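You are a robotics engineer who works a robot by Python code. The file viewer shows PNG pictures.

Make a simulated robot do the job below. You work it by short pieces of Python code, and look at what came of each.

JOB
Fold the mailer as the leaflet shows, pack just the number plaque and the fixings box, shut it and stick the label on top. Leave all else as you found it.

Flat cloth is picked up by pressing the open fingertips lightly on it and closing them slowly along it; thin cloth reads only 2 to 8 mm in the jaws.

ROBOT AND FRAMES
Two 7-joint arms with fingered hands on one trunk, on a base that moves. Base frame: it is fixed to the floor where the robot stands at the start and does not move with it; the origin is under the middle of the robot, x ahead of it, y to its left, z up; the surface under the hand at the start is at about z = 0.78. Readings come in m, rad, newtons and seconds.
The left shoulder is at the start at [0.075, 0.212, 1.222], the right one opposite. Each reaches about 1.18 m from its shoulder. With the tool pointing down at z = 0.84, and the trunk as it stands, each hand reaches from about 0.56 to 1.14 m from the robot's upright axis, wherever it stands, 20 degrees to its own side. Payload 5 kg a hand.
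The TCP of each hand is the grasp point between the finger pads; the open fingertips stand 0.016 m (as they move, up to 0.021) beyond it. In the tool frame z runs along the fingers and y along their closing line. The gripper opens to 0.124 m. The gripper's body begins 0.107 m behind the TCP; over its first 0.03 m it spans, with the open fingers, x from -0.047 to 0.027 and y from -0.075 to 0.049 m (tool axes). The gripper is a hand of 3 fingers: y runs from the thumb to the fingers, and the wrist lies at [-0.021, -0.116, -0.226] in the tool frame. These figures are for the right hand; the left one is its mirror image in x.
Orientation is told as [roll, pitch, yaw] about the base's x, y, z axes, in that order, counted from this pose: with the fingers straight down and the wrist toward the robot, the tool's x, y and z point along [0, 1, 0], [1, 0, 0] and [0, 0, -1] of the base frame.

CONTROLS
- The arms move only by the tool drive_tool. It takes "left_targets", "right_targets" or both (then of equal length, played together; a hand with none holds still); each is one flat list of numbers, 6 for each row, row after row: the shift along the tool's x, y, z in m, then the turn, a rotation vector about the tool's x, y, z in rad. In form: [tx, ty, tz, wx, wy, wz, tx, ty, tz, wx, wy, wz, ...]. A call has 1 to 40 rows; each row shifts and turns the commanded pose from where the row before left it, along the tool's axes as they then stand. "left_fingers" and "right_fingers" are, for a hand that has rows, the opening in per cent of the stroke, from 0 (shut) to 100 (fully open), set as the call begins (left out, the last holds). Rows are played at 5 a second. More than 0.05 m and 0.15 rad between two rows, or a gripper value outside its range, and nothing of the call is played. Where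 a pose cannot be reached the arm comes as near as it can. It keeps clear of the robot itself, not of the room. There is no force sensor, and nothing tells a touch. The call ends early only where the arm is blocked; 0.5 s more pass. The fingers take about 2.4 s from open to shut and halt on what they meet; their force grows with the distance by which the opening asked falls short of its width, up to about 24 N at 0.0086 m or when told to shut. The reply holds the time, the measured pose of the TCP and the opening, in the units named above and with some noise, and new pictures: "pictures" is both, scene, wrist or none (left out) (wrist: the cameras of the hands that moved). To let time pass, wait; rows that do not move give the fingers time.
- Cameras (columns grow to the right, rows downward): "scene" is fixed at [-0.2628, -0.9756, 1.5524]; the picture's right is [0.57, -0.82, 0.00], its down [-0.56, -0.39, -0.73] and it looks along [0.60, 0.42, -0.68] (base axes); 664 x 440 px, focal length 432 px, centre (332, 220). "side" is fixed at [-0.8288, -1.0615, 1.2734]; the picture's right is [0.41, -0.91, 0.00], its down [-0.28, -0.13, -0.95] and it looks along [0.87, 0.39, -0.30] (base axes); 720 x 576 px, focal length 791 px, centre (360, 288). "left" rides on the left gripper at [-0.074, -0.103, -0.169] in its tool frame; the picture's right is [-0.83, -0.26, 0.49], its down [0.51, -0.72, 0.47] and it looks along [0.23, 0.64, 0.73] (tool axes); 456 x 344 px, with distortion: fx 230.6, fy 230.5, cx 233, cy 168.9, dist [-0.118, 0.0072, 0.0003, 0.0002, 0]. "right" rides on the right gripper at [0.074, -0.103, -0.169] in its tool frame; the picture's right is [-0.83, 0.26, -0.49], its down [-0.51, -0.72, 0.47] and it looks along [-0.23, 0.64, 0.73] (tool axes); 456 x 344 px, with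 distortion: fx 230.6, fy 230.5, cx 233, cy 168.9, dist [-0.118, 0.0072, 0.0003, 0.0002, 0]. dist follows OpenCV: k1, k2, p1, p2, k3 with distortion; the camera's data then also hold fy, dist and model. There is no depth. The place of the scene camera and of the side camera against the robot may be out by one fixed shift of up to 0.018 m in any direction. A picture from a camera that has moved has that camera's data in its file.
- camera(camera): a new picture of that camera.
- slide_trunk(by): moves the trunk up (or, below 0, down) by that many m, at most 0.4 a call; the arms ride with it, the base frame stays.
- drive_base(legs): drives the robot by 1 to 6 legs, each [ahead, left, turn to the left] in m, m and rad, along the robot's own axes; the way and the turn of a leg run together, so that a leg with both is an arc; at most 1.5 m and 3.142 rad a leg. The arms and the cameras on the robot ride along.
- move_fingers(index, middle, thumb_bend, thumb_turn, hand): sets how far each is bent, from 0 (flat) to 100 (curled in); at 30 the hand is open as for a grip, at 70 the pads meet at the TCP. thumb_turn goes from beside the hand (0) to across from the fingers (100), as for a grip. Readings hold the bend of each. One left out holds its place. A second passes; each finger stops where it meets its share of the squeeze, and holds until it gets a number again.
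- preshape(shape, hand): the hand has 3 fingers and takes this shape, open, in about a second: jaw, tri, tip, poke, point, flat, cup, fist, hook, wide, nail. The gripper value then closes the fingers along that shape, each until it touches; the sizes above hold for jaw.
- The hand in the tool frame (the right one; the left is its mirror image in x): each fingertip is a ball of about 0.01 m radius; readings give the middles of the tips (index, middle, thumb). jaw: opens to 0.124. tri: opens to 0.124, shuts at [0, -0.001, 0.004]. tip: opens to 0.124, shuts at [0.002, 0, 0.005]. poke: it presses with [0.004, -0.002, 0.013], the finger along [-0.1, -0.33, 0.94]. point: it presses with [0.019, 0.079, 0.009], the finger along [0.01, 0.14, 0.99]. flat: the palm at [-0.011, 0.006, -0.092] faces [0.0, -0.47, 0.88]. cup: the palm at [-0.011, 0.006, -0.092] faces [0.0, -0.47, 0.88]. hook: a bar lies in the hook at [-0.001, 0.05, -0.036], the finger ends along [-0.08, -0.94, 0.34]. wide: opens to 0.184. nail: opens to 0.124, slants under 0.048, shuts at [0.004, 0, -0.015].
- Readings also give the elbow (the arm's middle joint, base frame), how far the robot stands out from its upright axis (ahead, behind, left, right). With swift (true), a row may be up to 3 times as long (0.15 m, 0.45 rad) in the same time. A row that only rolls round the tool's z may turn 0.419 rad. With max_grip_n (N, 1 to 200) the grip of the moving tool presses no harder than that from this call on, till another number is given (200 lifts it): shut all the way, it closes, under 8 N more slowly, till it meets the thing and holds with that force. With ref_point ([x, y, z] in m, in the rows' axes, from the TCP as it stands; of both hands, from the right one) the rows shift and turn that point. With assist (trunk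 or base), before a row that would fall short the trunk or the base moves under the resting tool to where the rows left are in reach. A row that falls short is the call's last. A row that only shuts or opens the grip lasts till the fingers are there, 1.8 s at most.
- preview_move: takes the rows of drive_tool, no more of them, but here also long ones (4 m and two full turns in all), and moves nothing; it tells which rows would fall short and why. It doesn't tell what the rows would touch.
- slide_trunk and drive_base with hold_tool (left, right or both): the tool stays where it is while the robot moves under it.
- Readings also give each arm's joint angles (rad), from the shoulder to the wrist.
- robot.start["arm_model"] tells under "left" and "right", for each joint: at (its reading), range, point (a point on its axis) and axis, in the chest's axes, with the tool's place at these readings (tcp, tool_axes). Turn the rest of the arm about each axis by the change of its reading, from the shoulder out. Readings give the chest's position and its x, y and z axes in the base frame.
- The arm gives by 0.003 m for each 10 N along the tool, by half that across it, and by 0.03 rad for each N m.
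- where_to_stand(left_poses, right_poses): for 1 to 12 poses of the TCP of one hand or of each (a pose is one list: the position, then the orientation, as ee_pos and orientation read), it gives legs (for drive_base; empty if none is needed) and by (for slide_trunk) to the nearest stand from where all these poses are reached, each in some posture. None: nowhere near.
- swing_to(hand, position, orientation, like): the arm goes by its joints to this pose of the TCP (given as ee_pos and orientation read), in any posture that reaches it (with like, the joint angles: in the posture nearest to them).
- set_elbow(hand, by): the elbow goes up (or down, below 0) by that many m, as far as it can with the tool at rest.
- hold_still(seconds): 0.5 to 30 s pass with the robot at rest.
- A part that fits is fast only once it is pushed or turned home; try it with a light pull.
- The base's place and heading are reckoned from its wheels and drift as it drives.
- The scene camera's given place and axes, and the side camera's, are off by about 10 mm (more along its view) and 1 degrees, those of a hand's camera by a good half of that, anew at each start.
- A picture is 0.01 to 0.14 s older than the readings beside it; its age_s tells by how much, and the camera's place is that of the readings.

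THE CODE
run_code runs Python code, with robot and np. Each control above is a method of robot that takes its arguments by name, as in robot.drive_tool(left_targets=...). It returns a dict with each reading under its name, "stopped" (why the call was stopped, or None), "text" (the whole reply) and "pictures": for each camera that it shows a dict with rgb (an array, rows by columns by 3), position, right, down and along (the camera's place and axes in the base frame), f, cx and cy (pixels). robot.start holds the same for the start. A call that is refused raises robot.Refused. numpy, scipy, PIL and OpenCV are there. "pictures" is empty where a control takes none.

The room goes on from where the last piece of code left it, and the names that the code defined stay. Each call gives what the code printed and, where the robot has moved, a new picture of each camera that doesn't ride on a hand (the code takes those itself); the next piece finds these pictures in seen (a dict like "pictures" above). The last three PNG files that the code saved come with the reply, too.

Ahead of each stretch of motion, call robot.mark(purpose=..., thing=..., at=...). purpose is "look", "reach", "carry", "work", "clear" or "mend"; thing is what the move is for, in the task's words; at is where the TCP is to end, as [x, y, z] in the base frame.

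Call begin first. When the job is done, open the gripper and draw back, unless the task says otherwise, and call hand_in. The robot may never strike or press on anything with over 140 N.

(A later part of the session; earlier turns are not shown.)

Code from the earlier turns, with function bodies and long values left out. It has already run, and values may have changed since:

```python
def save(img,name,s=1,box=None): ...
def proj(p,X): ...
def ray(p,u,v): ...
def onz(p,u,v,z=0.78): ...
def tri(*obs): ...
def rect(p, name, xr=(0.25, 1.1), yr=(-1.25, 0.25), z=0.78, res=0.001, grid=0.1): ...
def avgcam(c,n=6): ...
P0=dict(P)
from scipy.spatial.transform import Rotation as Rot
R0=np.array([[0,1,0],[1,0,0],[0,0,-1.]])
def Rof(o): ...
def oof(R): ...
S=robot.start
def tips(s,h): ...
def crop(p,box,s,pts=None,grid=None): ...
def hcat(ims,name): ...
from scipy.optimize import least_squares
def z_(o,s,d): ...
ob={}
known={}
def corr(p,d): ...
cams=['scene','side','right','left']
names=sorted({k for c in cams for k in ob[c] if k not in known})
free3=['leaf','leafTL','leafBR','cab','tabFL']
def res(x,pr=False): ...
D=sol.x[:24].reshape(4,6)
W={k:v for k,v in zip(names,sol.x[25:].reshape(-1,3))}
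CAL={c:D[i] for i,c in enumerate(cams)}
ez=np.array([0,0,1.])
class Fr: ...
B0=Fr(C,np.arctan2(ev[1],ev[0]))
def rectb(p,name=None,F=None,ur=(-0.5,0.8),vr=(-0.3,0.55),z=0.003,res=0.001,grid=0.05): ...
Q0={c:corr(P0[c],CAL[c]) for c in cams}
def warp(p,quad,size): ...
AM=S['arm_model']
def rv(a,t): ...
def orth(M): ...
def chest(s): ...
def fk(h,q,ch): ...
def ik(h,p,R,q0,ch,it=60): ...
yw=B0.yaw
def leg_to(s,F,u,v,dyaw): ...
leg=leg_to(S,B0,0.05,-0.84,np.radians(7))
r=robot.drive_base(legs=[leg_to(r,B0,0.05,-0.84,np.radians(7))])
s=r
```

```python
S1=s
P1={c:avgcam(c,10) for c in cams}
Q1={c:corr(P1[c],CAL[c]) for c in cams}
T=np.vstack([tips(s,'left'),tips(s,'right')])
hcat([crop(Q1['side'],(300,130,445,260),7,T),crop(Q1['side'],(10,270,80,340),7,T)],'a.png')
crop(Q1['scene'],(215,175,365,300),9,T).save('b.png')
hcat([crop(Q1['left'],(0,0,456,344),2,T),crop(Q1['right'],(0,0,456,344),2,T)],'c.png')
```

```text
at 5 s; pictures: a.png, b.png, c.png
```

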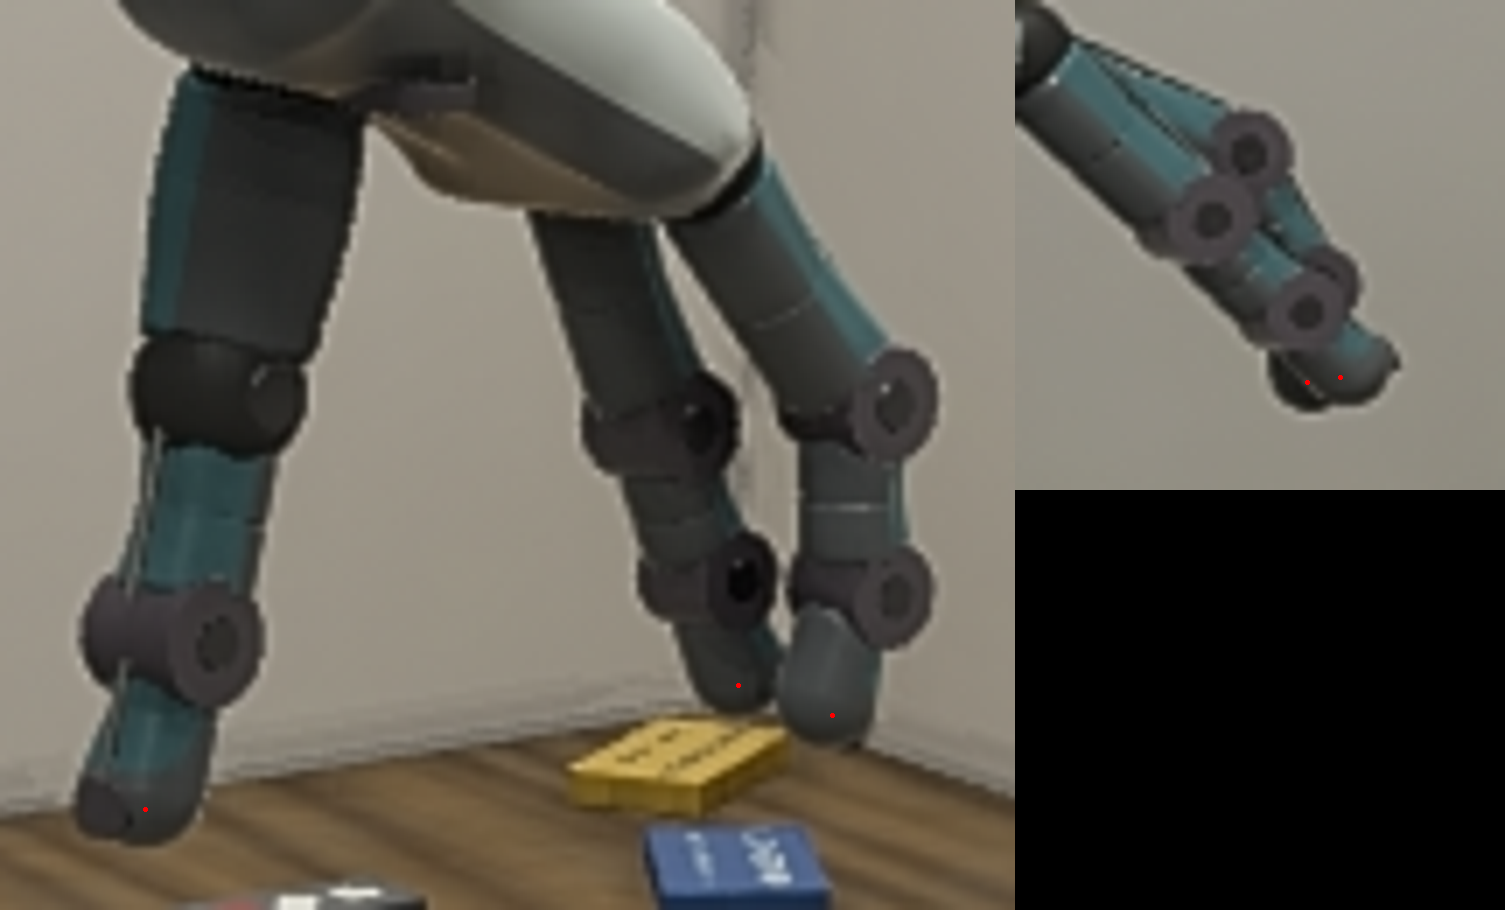

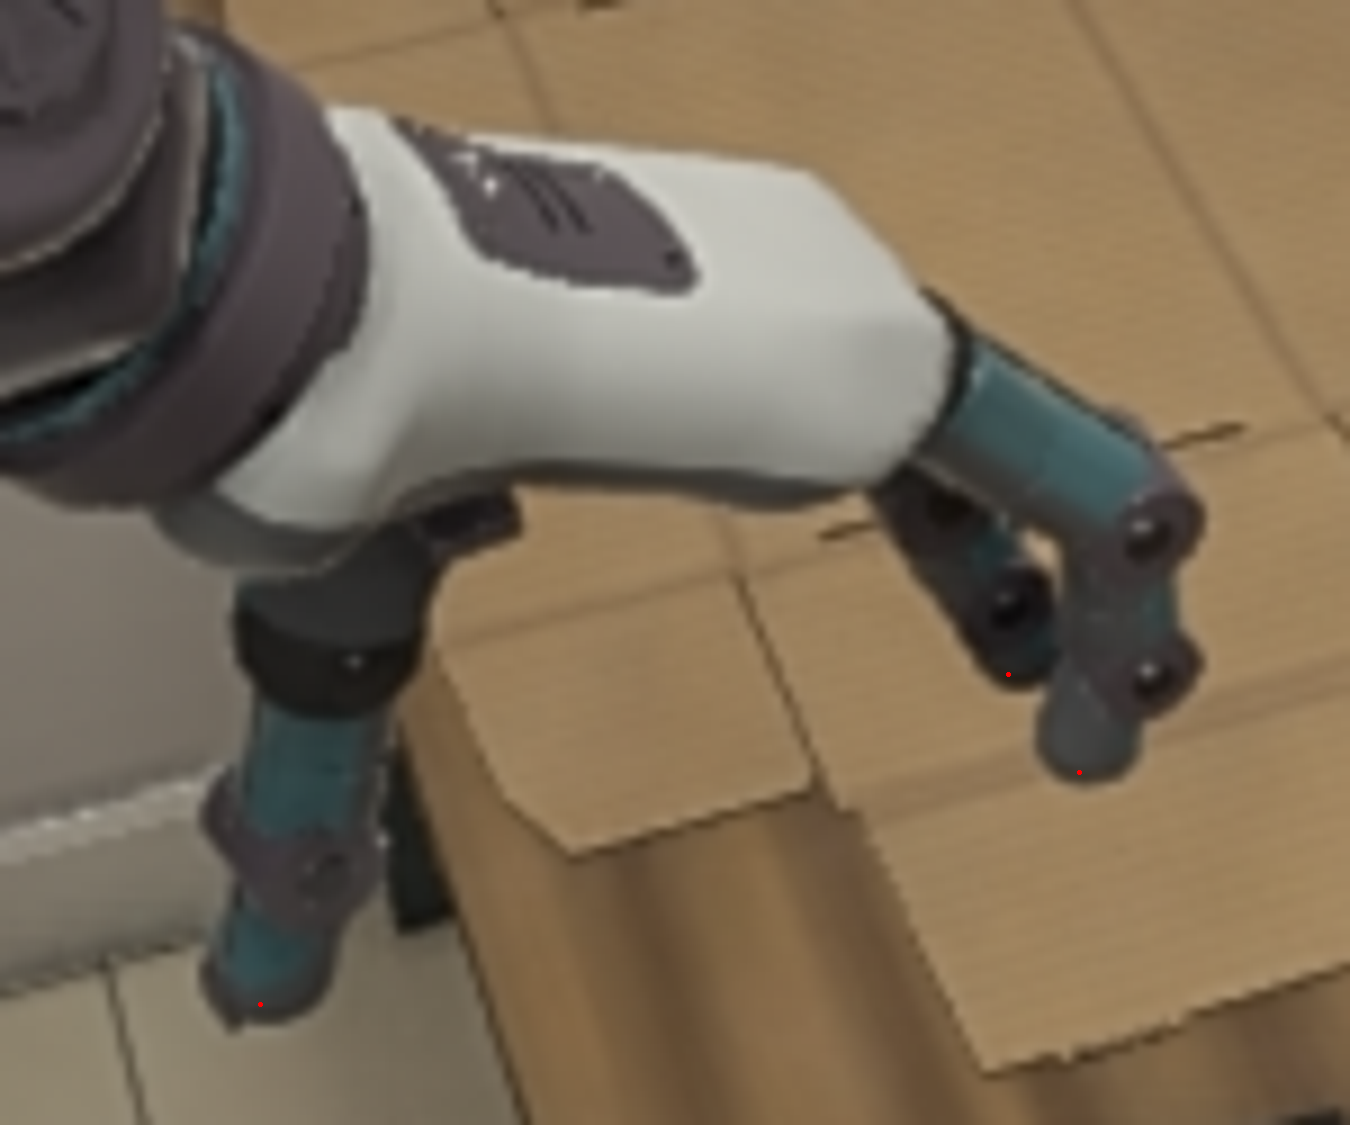

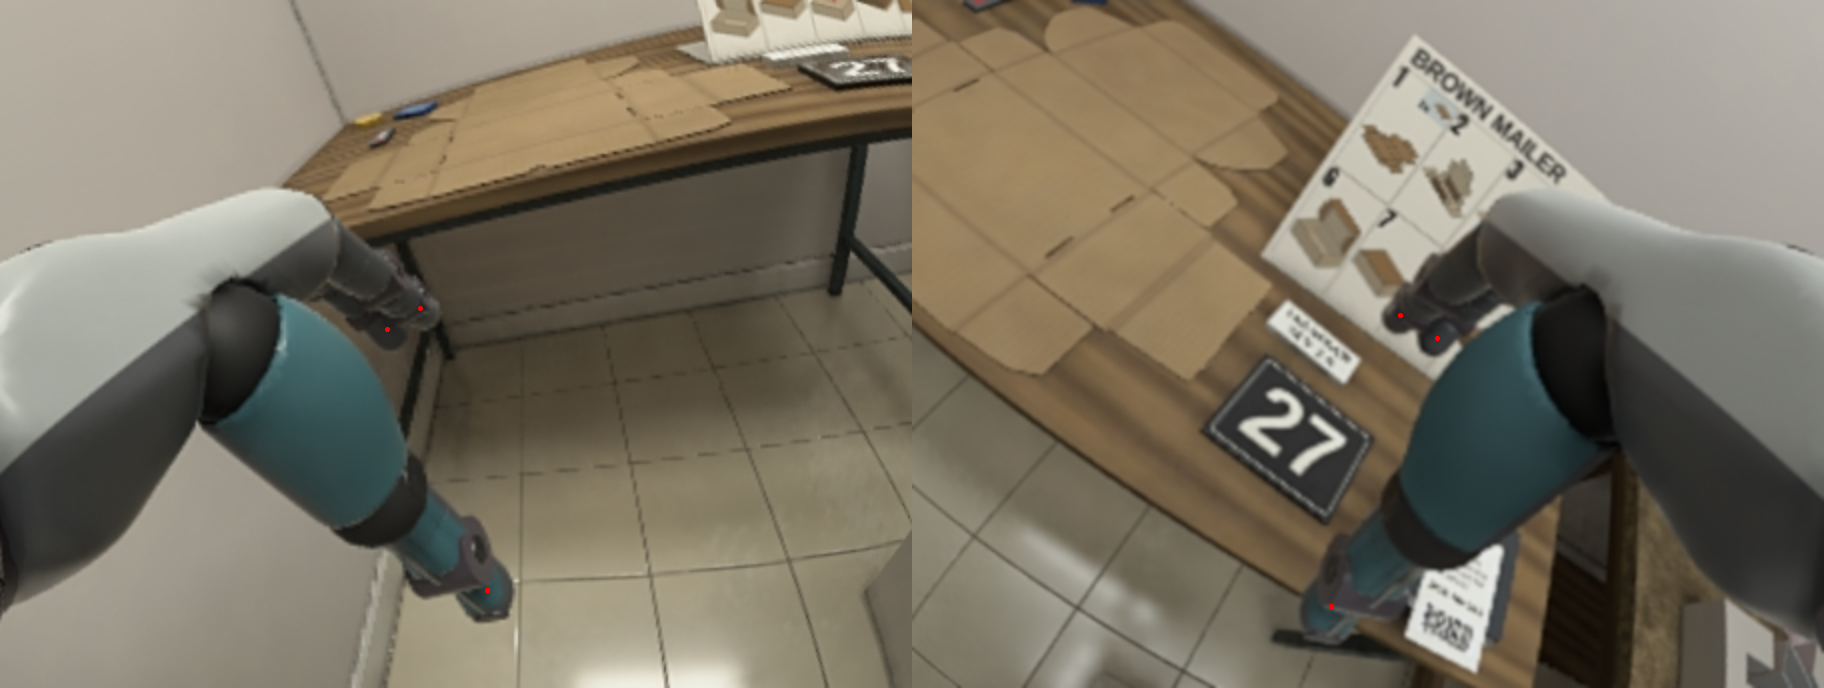

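```python
allW=np.array([W[k] for k in names])
crop(Q1['right'],(0,0,240,200),6,allW).save('a.png')
crop(Q1['left'],(150,10,456,125),5,allW).save('b.png')
```

```text
at 5 s; pictures: a.png, b.png
```

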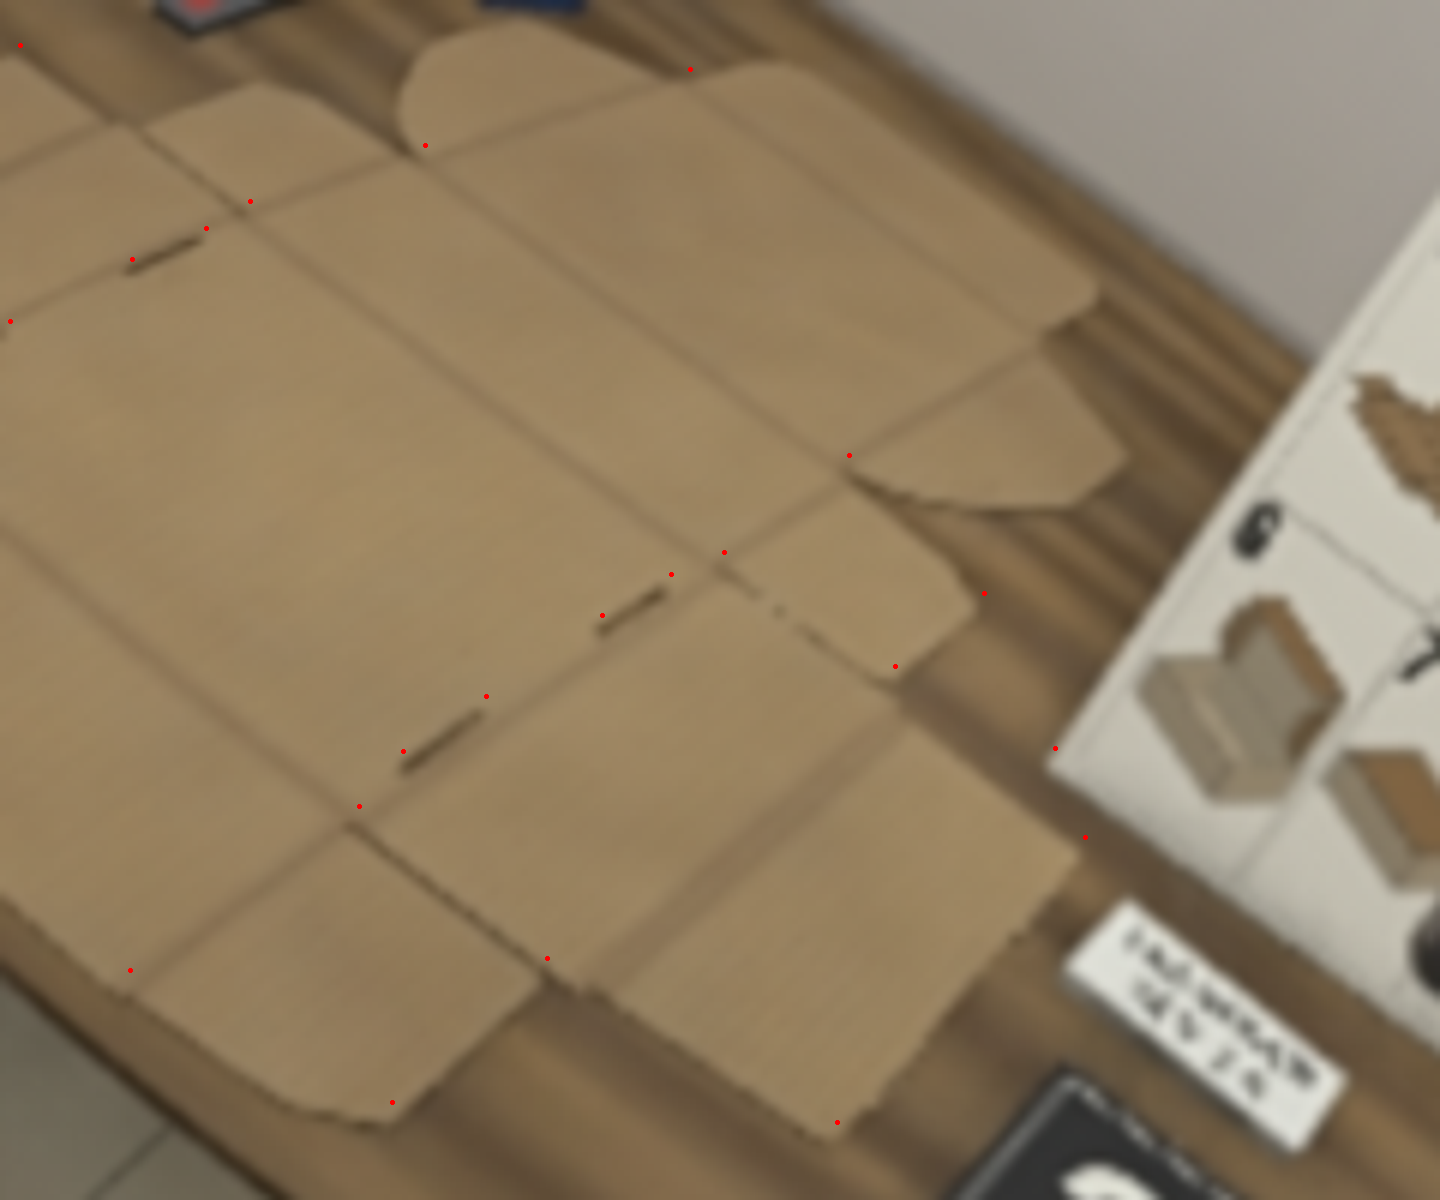

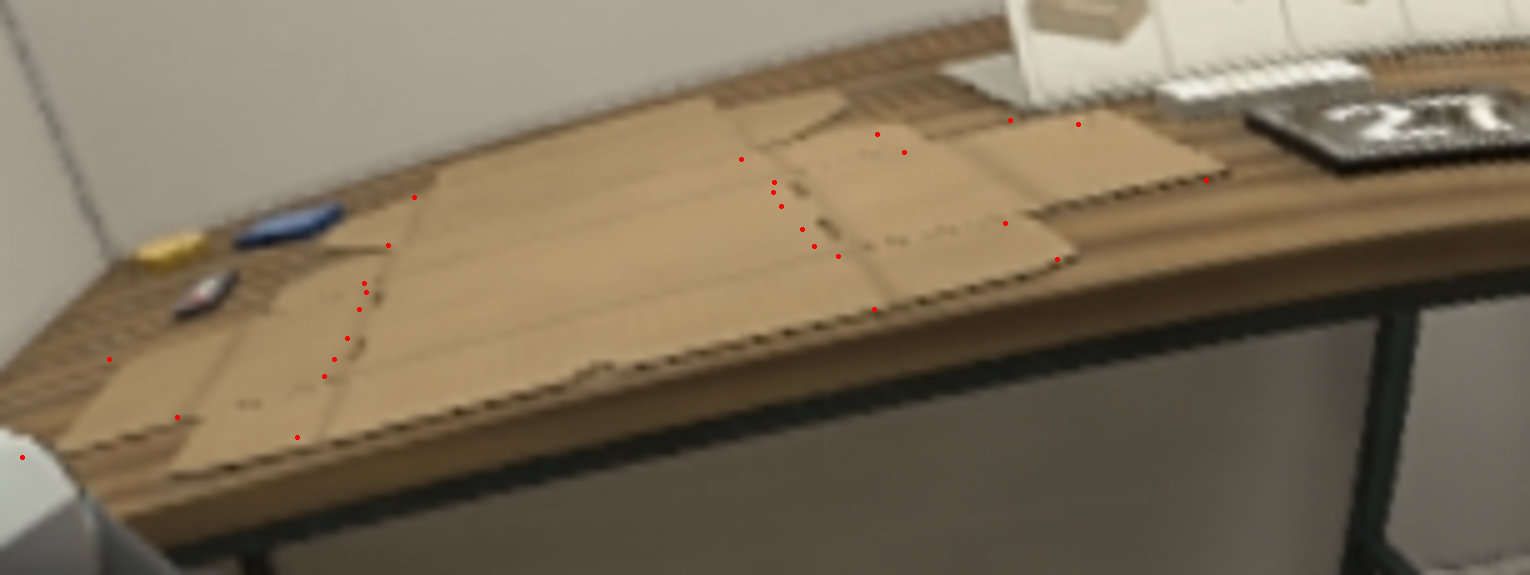

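```python
def avgcam(c,n=6):
    ps=[robot.camera(camera=c)['pictures'][c] for i in range(n)]
    p=dict(ps[-1]); p['rgb']=np.mean([q['rgb'].astype(float) for q in ps],0).round().astype(np.uint8)
    for k in ['position','right','down','along']: p[k]=np.mean([q[k] for q in ps],0)
    return p
pp=[robot.camera(camera='right')['pictures']['right'] for i in range(4)]
print([p['position'] for p in pp],[p['along'] for p in pp])
print(robot.camera(camera='side')['text'])
FRM=[]  # (cam, pic, stand, obs dict name->uv, known dict)
for c in cams: FRM.append((c,P0[c],0,dict(ob[c]),dict(known)))
kn1={}
for i in range(3): kn1['l%d'%i]=tips(S1,'left')[i];kn1['r%d'%i]=tips(S1,'right')[i]
FRM.append(('right',P1['right'],1,z_((0,0),6,dict(BL=(243,213),TL=(420,160),LL=(686,83),s3=(126,272),s4=(201,240),TR=(845,470),BR=(716,567),s7=(598,634),s8=(666,591),s5=(402,771),s6=(483,711),FR=(349,824),WR=(126,995),EFR1=(386,1123),EFR2=(541,980),IRf=(829,1141),IRb=(1080,856),EBR1=(892,683),EBR2=(979,608),leaf=(1047,766),ILb=(14,57))),kn1))
FRM.append(('left',P1['left'],1,z_((150,10),5,dict(IRf=(1231,170),EFR1=(1077,254),EFR2=(1026,212),WR=(893,301),WL=(314,441),EFL2=(199,417),FR=(857,246),leaf=(1031,107),IRb=(1105,110),TR=(760,148))),kn1))
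o=z_((300,130),7,dict(r2=(150,792),r0=(734,668),r1=(828,697)));o.update(z_((10,270),7,dict(l0=(325,362))))
FRM.append(('side',P1['side'],1,o,kn1))
FRM.append(('scene',P1['scene'],1,z_((215,175),9,dict(r2=(268,966),r1=(1088,735),r0=(1020,640))),kn1))
def xf(d,X,o): # planar transform about o
    return (np.asarray(X)-o)@rv(ez,d[2]).T+o+[d[0],d[1],0]
def xfc(d,p,o):
    q=dict(p);R=rv(ez,d[2]);q['position']=xf(d,p['position'],o)
    for k in ['right','down','along']: q[k]=R@p[k]
    return q
def res(x,pr=False):
    D=x[:24].reshape(4,6); zb=x[24]; od=x[25:28]; X=x[28:].reshape(-1,3)
    r=[];o=np.zeros(3)
    for c,p,st,obs,kn in FRM:
        i=cams.index(c);q=corr(p,D[i])
        if st==0 and i>=2: q=xfc(od,q,o)
        for k,uv in obs.items():
            if k in kn: Xk=xf(od,kn[k],o) if st==0 else kn[k]
            else: Xk=X[names.index(k)]
            e=proj(q,Xk)-uv
            if pr and np.abs(e).max()>0.9: print(c,st,k,e.round(1))
            r+=list(e/(0.8 if k in kn else 0.5))
    for i in range(4): r+=list(D[i,:3]/(0.015 if i<2 else 0.004))+list(D[i,3:]/(0.017 if i<2 else 0.01))
    for j,k in enumerate(names):
        if k not in free3: r.append((X[j,2]-zb)/0.0005)
    r.append((zb-0.783)/0.005); r+=list(od/[0.008,0.008,0.015])
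    return np.array(r)
sol=least_squares(res,np.r_[D.ravel(),0.783,0,0,0,np.array([W[k] for k in names]).ravel()],loss='soft_l1')
res(sol.x,True)
D=sol.x[:24].reshape(4,6);print(D.round(4),sol.x[24:28])
W={k:v for k,v in zip(names,sol.x[28:].reshape(-1,3))}
CAL={c:D[i] for i,c in enumerate(cams)}
eu=(W['FR']+W['BR']+W['TR']+W['WR']-W['WL']-W['FL']-W['BL']-W['TL']);eu[2]=0;eu/=np.linalg.norm(eu);ev=np.cross([0,0,1],eu)
C=(W['FR']+W['BR']+W['FL']+W['BL'])/4
B0=Fr(C,np.arctan2(ev[1],ev[0]))
print(C,np.degrees(B0.yaw))
for k in names: print(k,B0.l(W[k]).round(4))
```

```text
[array([-0.0236, -0.5523,  1.2109]), array([-0.0236, -0.5523,  1.2109]), array([-0.0236, -0.5523,  1.2109]), array([-0.0236, -0.5523,  1.2109])] [array([ 0.4662, -0.4941, -0.7338]), array([ 0.4662, -0.4941, -0.7338]), array([ 0.4662, -0.4941, -0.7338]), array([ 0.4662, -0.4941, -0.7338])]
taken
side 0 EFL2 [0.2 1.5]
side 0 r1 [-0.3 -1. ]
side 0 l2 [ 0.  -1.7]
right 0 r2 [ 1.6 -0. ]
right 0 r0 [-1.4  0.3]
left 0 l2 [-1.1 -0.9]
left 0 l0 [1.5 2.1]
left 0 l1 [2.  2.5]
[[-0.0071  0.0065 -0.011  -0.0124 -0.0167 -0.0037]
 [-0.005   0.0034 -0.0237  0.0004 -0.0084  0.0048]
 [ 0.0014  0.001   0.0047  0.0046  0.0098  0.0078]
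 [ 0.0062  0.0035  0.0024  0.0053  0.0146 -0.0008]] [ 7.81393458e-01 -4.83525797e-04 -1.30577330e-03 -2.49400642e-03]
[ 0.41455882 -0.40901634  0.78143049] -34.02534399140563
BL [-0.1306  0.0881  0.0016]
BR [0.1306 0.0882 0.0013]
EBR1 [0.212  0.0931 0.0014]
EBR2 [0.2111 0.1568 0.0014]
EFL2 [-0.2136 -0.0908  0.0014]
EFR1 [ 0.2108 -0.1563  0.0013]
EFR2 [ 0.2105 -0.092   0.0016]
FL [-0.1311 -0.0877  0.0014]
FR [ 0.1311 -0.0886  0.0014]
ILb [-0.3121  0.0814  0.0012]
ILf [-0.3148 -0.0804  0.0009]
IRb [0.3136 0.0793 0.0013]
IRf [ 0.3131 -0.0798  0.0014]
LL [-0.118   0.3448  0.0012]
TL [-0.1228  0.1758  0.0017]
TR [0.1247 0.1763 0.0013]
WL [-0.1317 -0.173   0.0015]
WR [ 0.1289 -0.1728  0.0014]
cab [ 0.4484 -0.3767  0.17  ]
leaf [0.2799 0.1059 0.0043]
leafBR [0.7003 0.1134 0.0026]
leafTL [0.276  0.2583 0.264 ]
s1 [-0.1291 -0.0626  0.0014]
s2 [-0.1264 -0.0289  0.0014]
s3 [-0.1269  0.0282  0.0014]
s4 [-0.1262  0.0632  0.0015]
s5 [ 0.1258 -0.0636  0.0014]
s6 [ 0.1256 -0.0277  0.0013]
s7 [0.1258 0.028  0.0015]
s8 [0.1269 0.0632 0.0014]
tabFL [-0.4698 -0.1876 -0.0028]
at 5 s; pictures: none, as the robot has not moved
```

```python
from scipy.spatial.transform import Slerp
rad=np.radians
def Rb(yaw=0,pitch=0,roll=0,F=None):
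    F=F or B0
    return rv(ez,F.yaw+rad(yaw))@rv([0,1,0],-rad(pitch))@rv([1,0,0],rad(roll))@R0
def meas(h,st=None):
    st=st or s; return np.array(st[h+'_ee_pos']),Rof(st[h+'_orientation'])
CMD={h:meas(h) for h in AM}
def ang(A,B): return np.linalg.norm(Rot.from_matrix(A.T@B).as_rotvec())
def mix(a,b,t): return a[0]+(b[0]-a[0])*t, a[1]@Rot.from_rotvec(t*Rot.from_matrix(a[1].T@b[1]).as_rotvec()).as_matrix()
def dense(w,blend=0.04):
    # polyline of poses with rounded corners
    out=[w[0]];cur=w[0]
    for i in range(1,len(w)):
        if i<len(w)-1 and blend>0:
            L0=max(np.linalg.norm(w[i][0]-w[i-1][0]),0.1*ang(w[i][1],w[i-1][1]),1e-6);L1=max(np.linalg.norm(w[i+1][0]-w[i][0]),0.1*ang(w[i][1],w[i+1][1]),1e-6)
            a=mix(w[i],w[i-1],min(0.5,blend/L0));b=mix(w[i],w[i+1],min(0.5,blend/L1))
            out+=[mix(cur,a,t) for t in np.linspace(0,1,16)[1:]]
            out+=[mix(mix(a,w[i],t),mix(w[i],b,t),t) for t in np.linspace(0,1,8)[1:]];cur=b
        else:
            out+=[mix(cur,w[i],t) for t in np.linspace(0,1,16)[1:]];cur=w[i]
    return out
def resamp(d,v=0.04,w=0.13,n=None,ease=True):
    c=np.r_[0,np.cumsum([max(np.linalg.norm(b[0]-a[0])/v,ang(a[1],b[1])/w)+1e-9 for a,b in zip(d[:-1],d[1:])])]
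    if n is None: n=max(1,int(np.ceil(c[-1]+(1.3 if ease else 0))))
    wt=np.ones(n)
    if ease and n>=3: wt[0]=0.6;wt[-1]=0.4;wt[-2]=min(wt[-2],0.8)
    ts=np.cumsum(wt)/wt.sum()*c[-1];out=[]
    for t in ts:
        i=min(np.searchsorted(c,t,side='right')-1,len(d)-2);out.append(mix(d[i],d[i+1],min(1,(t-c[i])/(c[i+1]-c[i]))))
    return out
def path(h,w,v=0.04,om=0.13,blend=0.04,n=None,ease=True,start=None): return resamp(dense([start or CMD[h]]+list(w),blend),v,om,n,ease)
def rows(h,ps,start=None):
    a=start or CMD[h];o=[]
    for b in ps:
        o+=list(a[1].T@(b[0]-a[0]))+list(Rot.from_matrix(a[1].T@b[1]).as_rotvec());a=b
    return [float(x) for x in o]
def report(F=None):
    F=F or B0
    for h in AM:
        p,R=meas(h);print(h,'tcp',F.l(p).round(4),'err',((p-CMD[h][0])@F.M*1000).round(1),'rot',(Rot.from_matrix(R@CMD[h][1].T).as_rotvec()@F.M).round(3),'w',s[h+'_gripper_width'],'elbow',B0.l(s[h+'_elbow']).round(2),'q',s[h+'_joint angles']);print('   tips',F.l(tips(s,h)).round(4).tolist(),s[h+'_bend'])
LOG=[]
def upd(r):
    global s
    s=r;LOG.append({k:v for k,v in r.items() if k!='pictures'})
    if r['stopped']: print('STOPPED',r['stopped'])
    for l in r['text'].split('\n'):
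        if l.split(':')[0] not in S and l.strip(): print('>>',l)
    return r
def go(left=None,right=None,lf=None,rf=None,**kw):
    n=max(len(left or []),len(right or []))
    if left: left=list(left)+[left[-1]]*(n-len(left))
    if right: right=list(right)+[right[-1]]*(n-len(right))
    for i in range(0,n,40):
        a=dict(kw)
        if left: a['left_targets']=rows('left',left[i:i+40])
        if right: a['right_targets']=rows('right',right[i:i+40])
        if lf is not None: a['left_fingers']=float(lf)
        if rf is not None: a['right_fingers']=float(rf)
        r=upd(robot.drive_tool(**a))
        if left: CMD['left']=left[i:i+40][-1]
        if right: CMD['right']=right[i:i+40][-1]
        if r['stopped']: return False
    return True
def sim(h,ps,q=None,ch=None,every=1,pr=True):
    q=np.array(s[h+'_joint angles']) if q is None else q;ch=ch or chest(s);rg=np.array(AM[h]['range'])
    for i,(p,R) in enumerate(ps):
        q,e=ik(h,p,R,q,ch);_,_,pts,_=fk(h,q,ch)
        if pr and (i%every==0 or i==len(ps)-1): print(i,'e%.3f'%e,'q',q.round(2),'marg %.2f'%np.minimum(q-rg[:,0],rg[:,1]-q).min(),'el',B0.l(pts[3]).round(2),'wr',B0.l(pts[5]).round(2))
    return q
def prev(left=None,right=None):
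    a={}
    if left: a['left_targets']=rows('left',left[:40])
    if right: a['right_targets']=rows('right',right[:40])
    print(robot.preview_move(**a)['text'])
def look(cs=('scene','side'),n=4): return {c:corr(avgcam(c,n),CAL[c]) for c in cs}
robot.mark(purpose='reach',thing='mailer',at=[float(x) for x in B0.w([-0.01,-0.025,0.015])])
upd(robot.preshape(shape='flat',hand='right'));print(s['right_fingertips'],s['right_bend'])
Q=look(('scene','side','right'))
T=tips(s,'right')
crop(Q['side'],(230,30,530,260),4.5,T).save('a.png');crop(Q['scene'],(170,120,420,320),5,T).save('b.png');crop(Q['right'],(0,0,456,344),2.5,T).save('c.png')
```

```text
[[0.0158, 0.1171, -0.0282], [-0.0147, 0.1294, -0.0213], [0.0582, 0.0659, -0.057]] [0.0, 1.0, 32.0, 8.0]
at 6 s; pictures: scene, side, a.png, b.png, c.png
```

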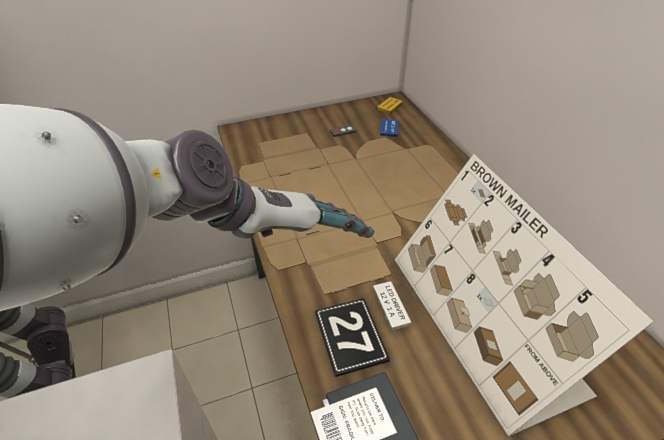

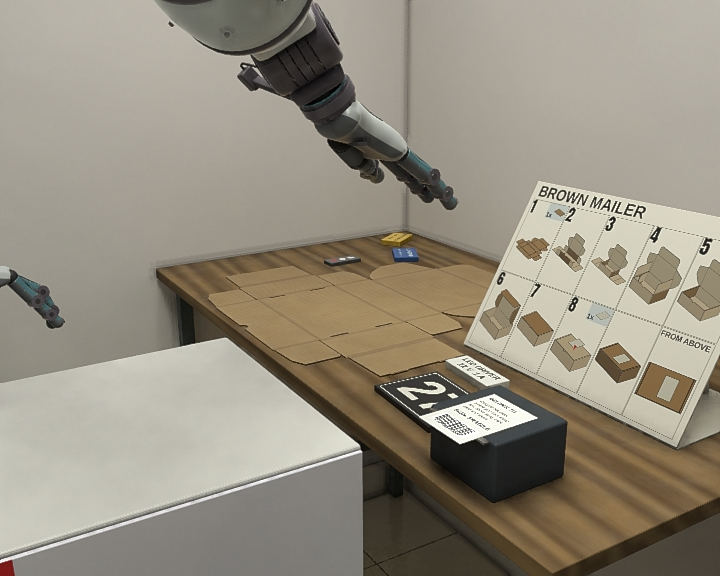

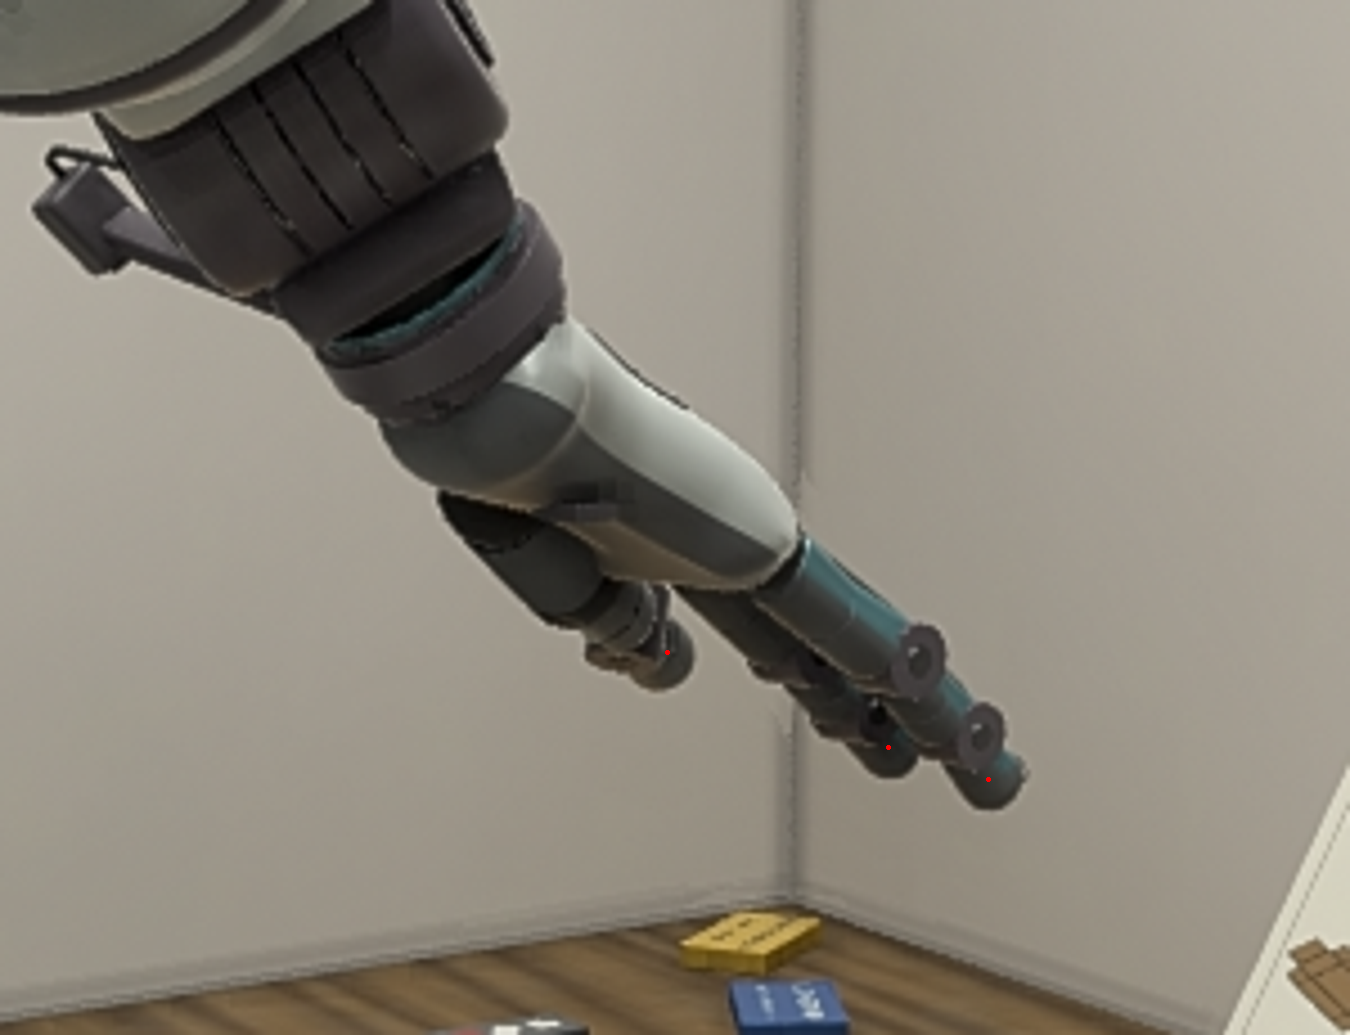

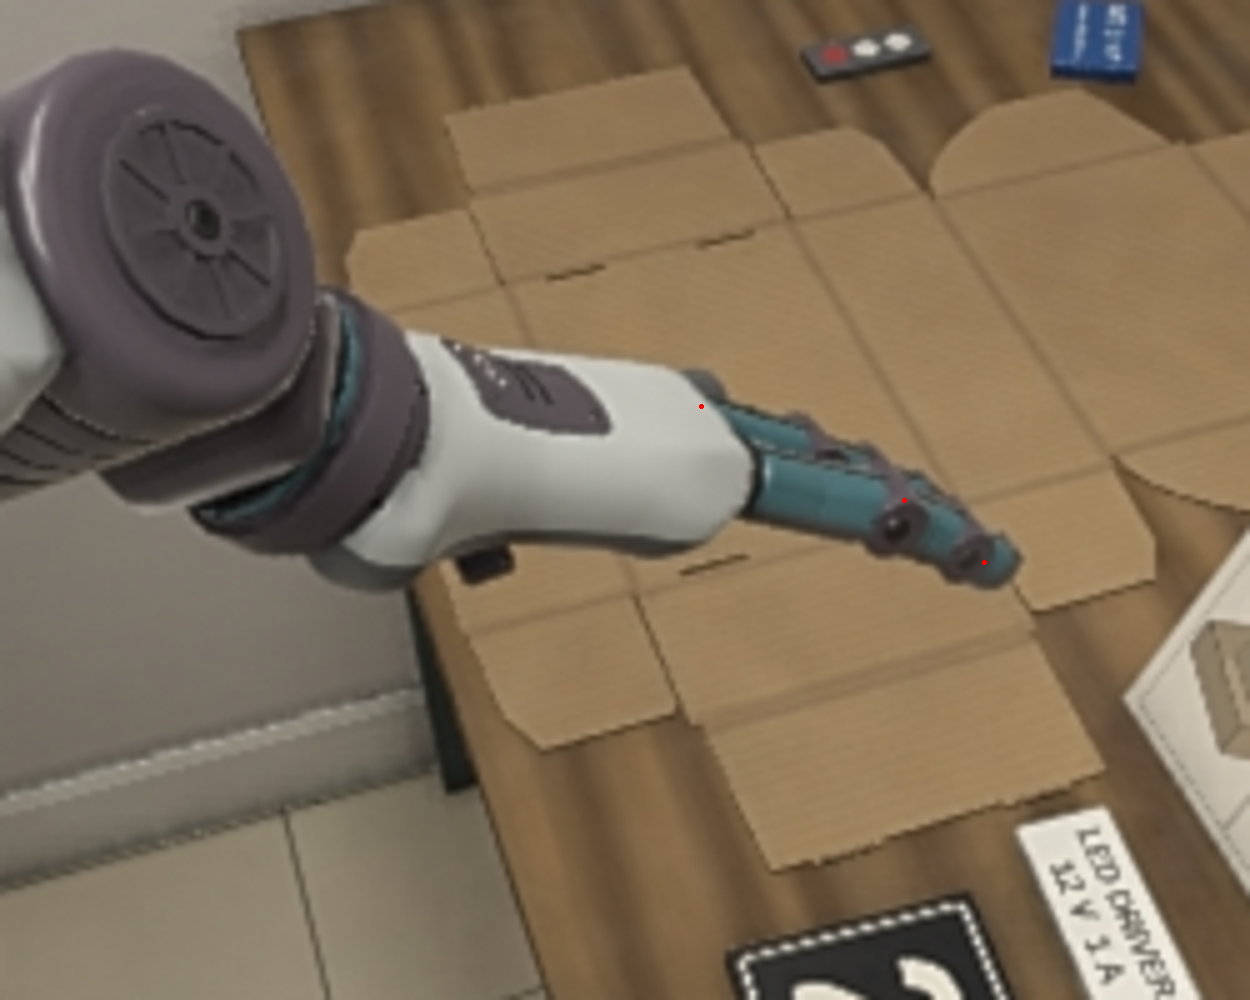

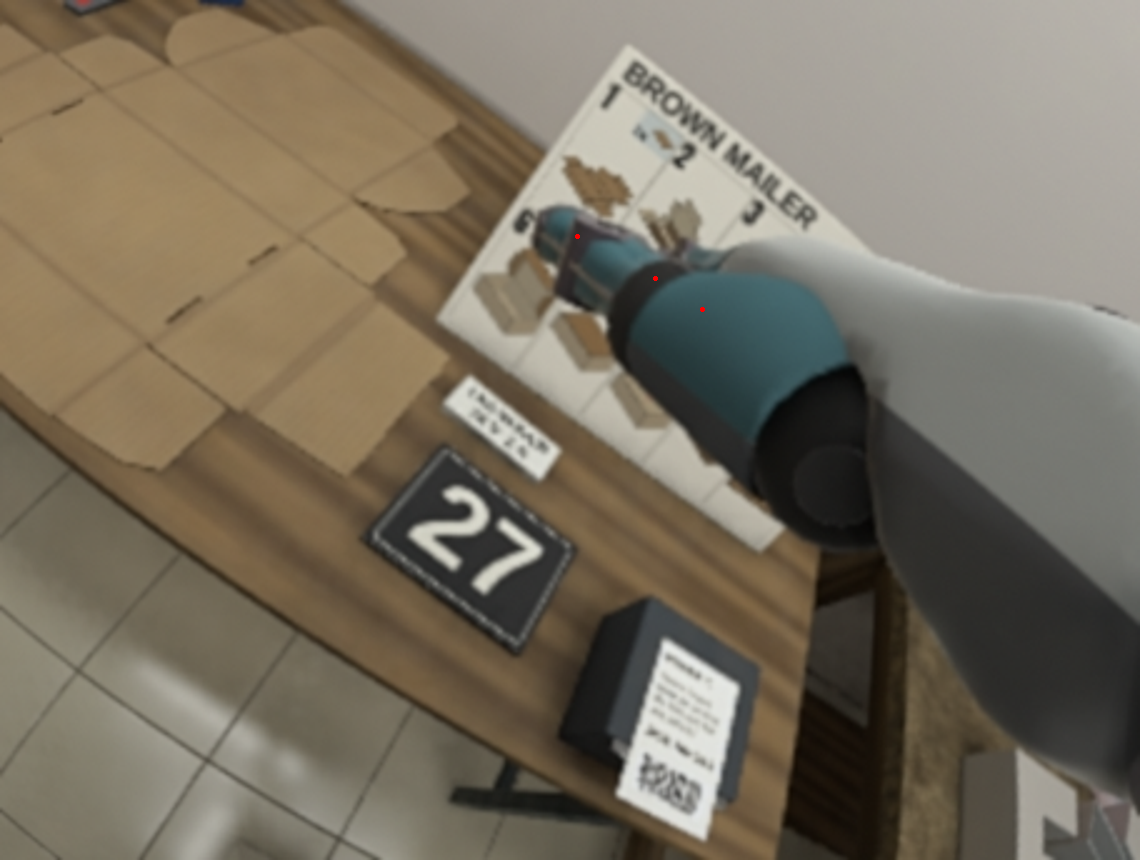

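```python
Q1={c:corr(P1[c],CAL[c]) for c in cams}
def tool(X,st,h='right'):
    p,R=meas(h,st);return ((X-p)@R).round(4)
for k,a,b in [('mPIP',(893,403),(1143,535)),('mDIP',(893,595),(1150,680)),('mMCP',(715,165),(920,375)),('iPIP',(705,425),(950,505)),('iDIP',(742,578),(1015,605)),('tIP',(218,643),(325,870)),('tMCP',(220,395),(330,640)),('mtip',(828,697),(1088,735))]:
    X,e=tri((Q1['side'],300+a[0]/7,130+a[1]/7),(Q1['scene'],215+b[0]/9,175+b[1]/9));print(k,tool(X,S1),e)
for k,a,b in [('mPIP',(918,658),(898,523)),('mDIP',(983,735),(970,558)),('mMCP',(780,570),(755,485))]:
    X,e=tri((Q['side'],230+a[0]/4.5,30+a[1]/4.5),(Q['scene'],170+b[0]/5,120+b[1]/5));print(k,tool(X,s),e)
p,R=meas('right')
d=ray(Q['scene'],170+203/5,120+220/5);print('wrist cap ray',tool(Q['scene']['position'],s),d@R)
for uv in [(110,60),(300,300),(150,250)]:
    pass
# table edge in blank frame
for c,uvs in [('scene',[(262,260),(290,345),(310,405),(230,163)]),('side',[(200,299),(300,366),(420,447),(560,541)])]:
    pass
im=rectb(Q['right'],'a.png',ur=(-0.1,0.75),vr=(-0.25,0.3),z=-0.001,res=0.0006)
im=rectb(Q0['scene'] if 0 else corr(P0['scene'],CAL['scene']),'b.png',ur=(-0.5,0.6),vr=(-0.25,0.5),z=0.0,res=0.0008)
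```

```text
mPIP [-0.0245  0.0785 -0.0506] [array([-0.1, -0. ]), array([0.1, 0. ])]
mDIP [-0.0246  0.0799 -0.0146] [array([0.1, 0. ]), array([-0.1, -0. ])]
mMCP [-0.0162  0.0426 -0.096 ] [array([0.2, 0.1]), array([-0.2, -0.1])]
iPIP [ 0.0011  0.0554 -0.0457] [array([-0.1, -0. ]), array([0.1, 0. ])]
iDIP [ 0.0021  0.0669 -0.015 ] [array([0.5, 0.2]), array([-0.4, -0.2])]
tIP [-0.0059 -0.0614 -0.0227] [array([-0.2, -0.1]), array([0.1, 0.1])]
tMCP [ 0.0047 -0.0517 -0.0628] [array([0.3, 0.1]), array([-0.3, -0.1])]
mtip [-0.0152  0.0728  0.0054] [array([0.1, 0. ]), array([-0.1, -0.1])]
mPIP [-0.0224  0.0925 -0.0626] [array([0.2, 0. ]), array([-0.1, -0.1])]
mDIP [-0.0241  0.1175 -0.0376] [array([0.1, 0. ]), array([-0.1, -0. ])]
mMCP [-0.0133  0.0492 -0.0903] [array([1.1, 0.4]), array([-0.9, -0.4])]
wrist cap ray [-0.4195 -0.1378 -0.5114] [0.81425985 0.11367107 0.56926249]
at 6 s; pictures: a.png, b.png
```

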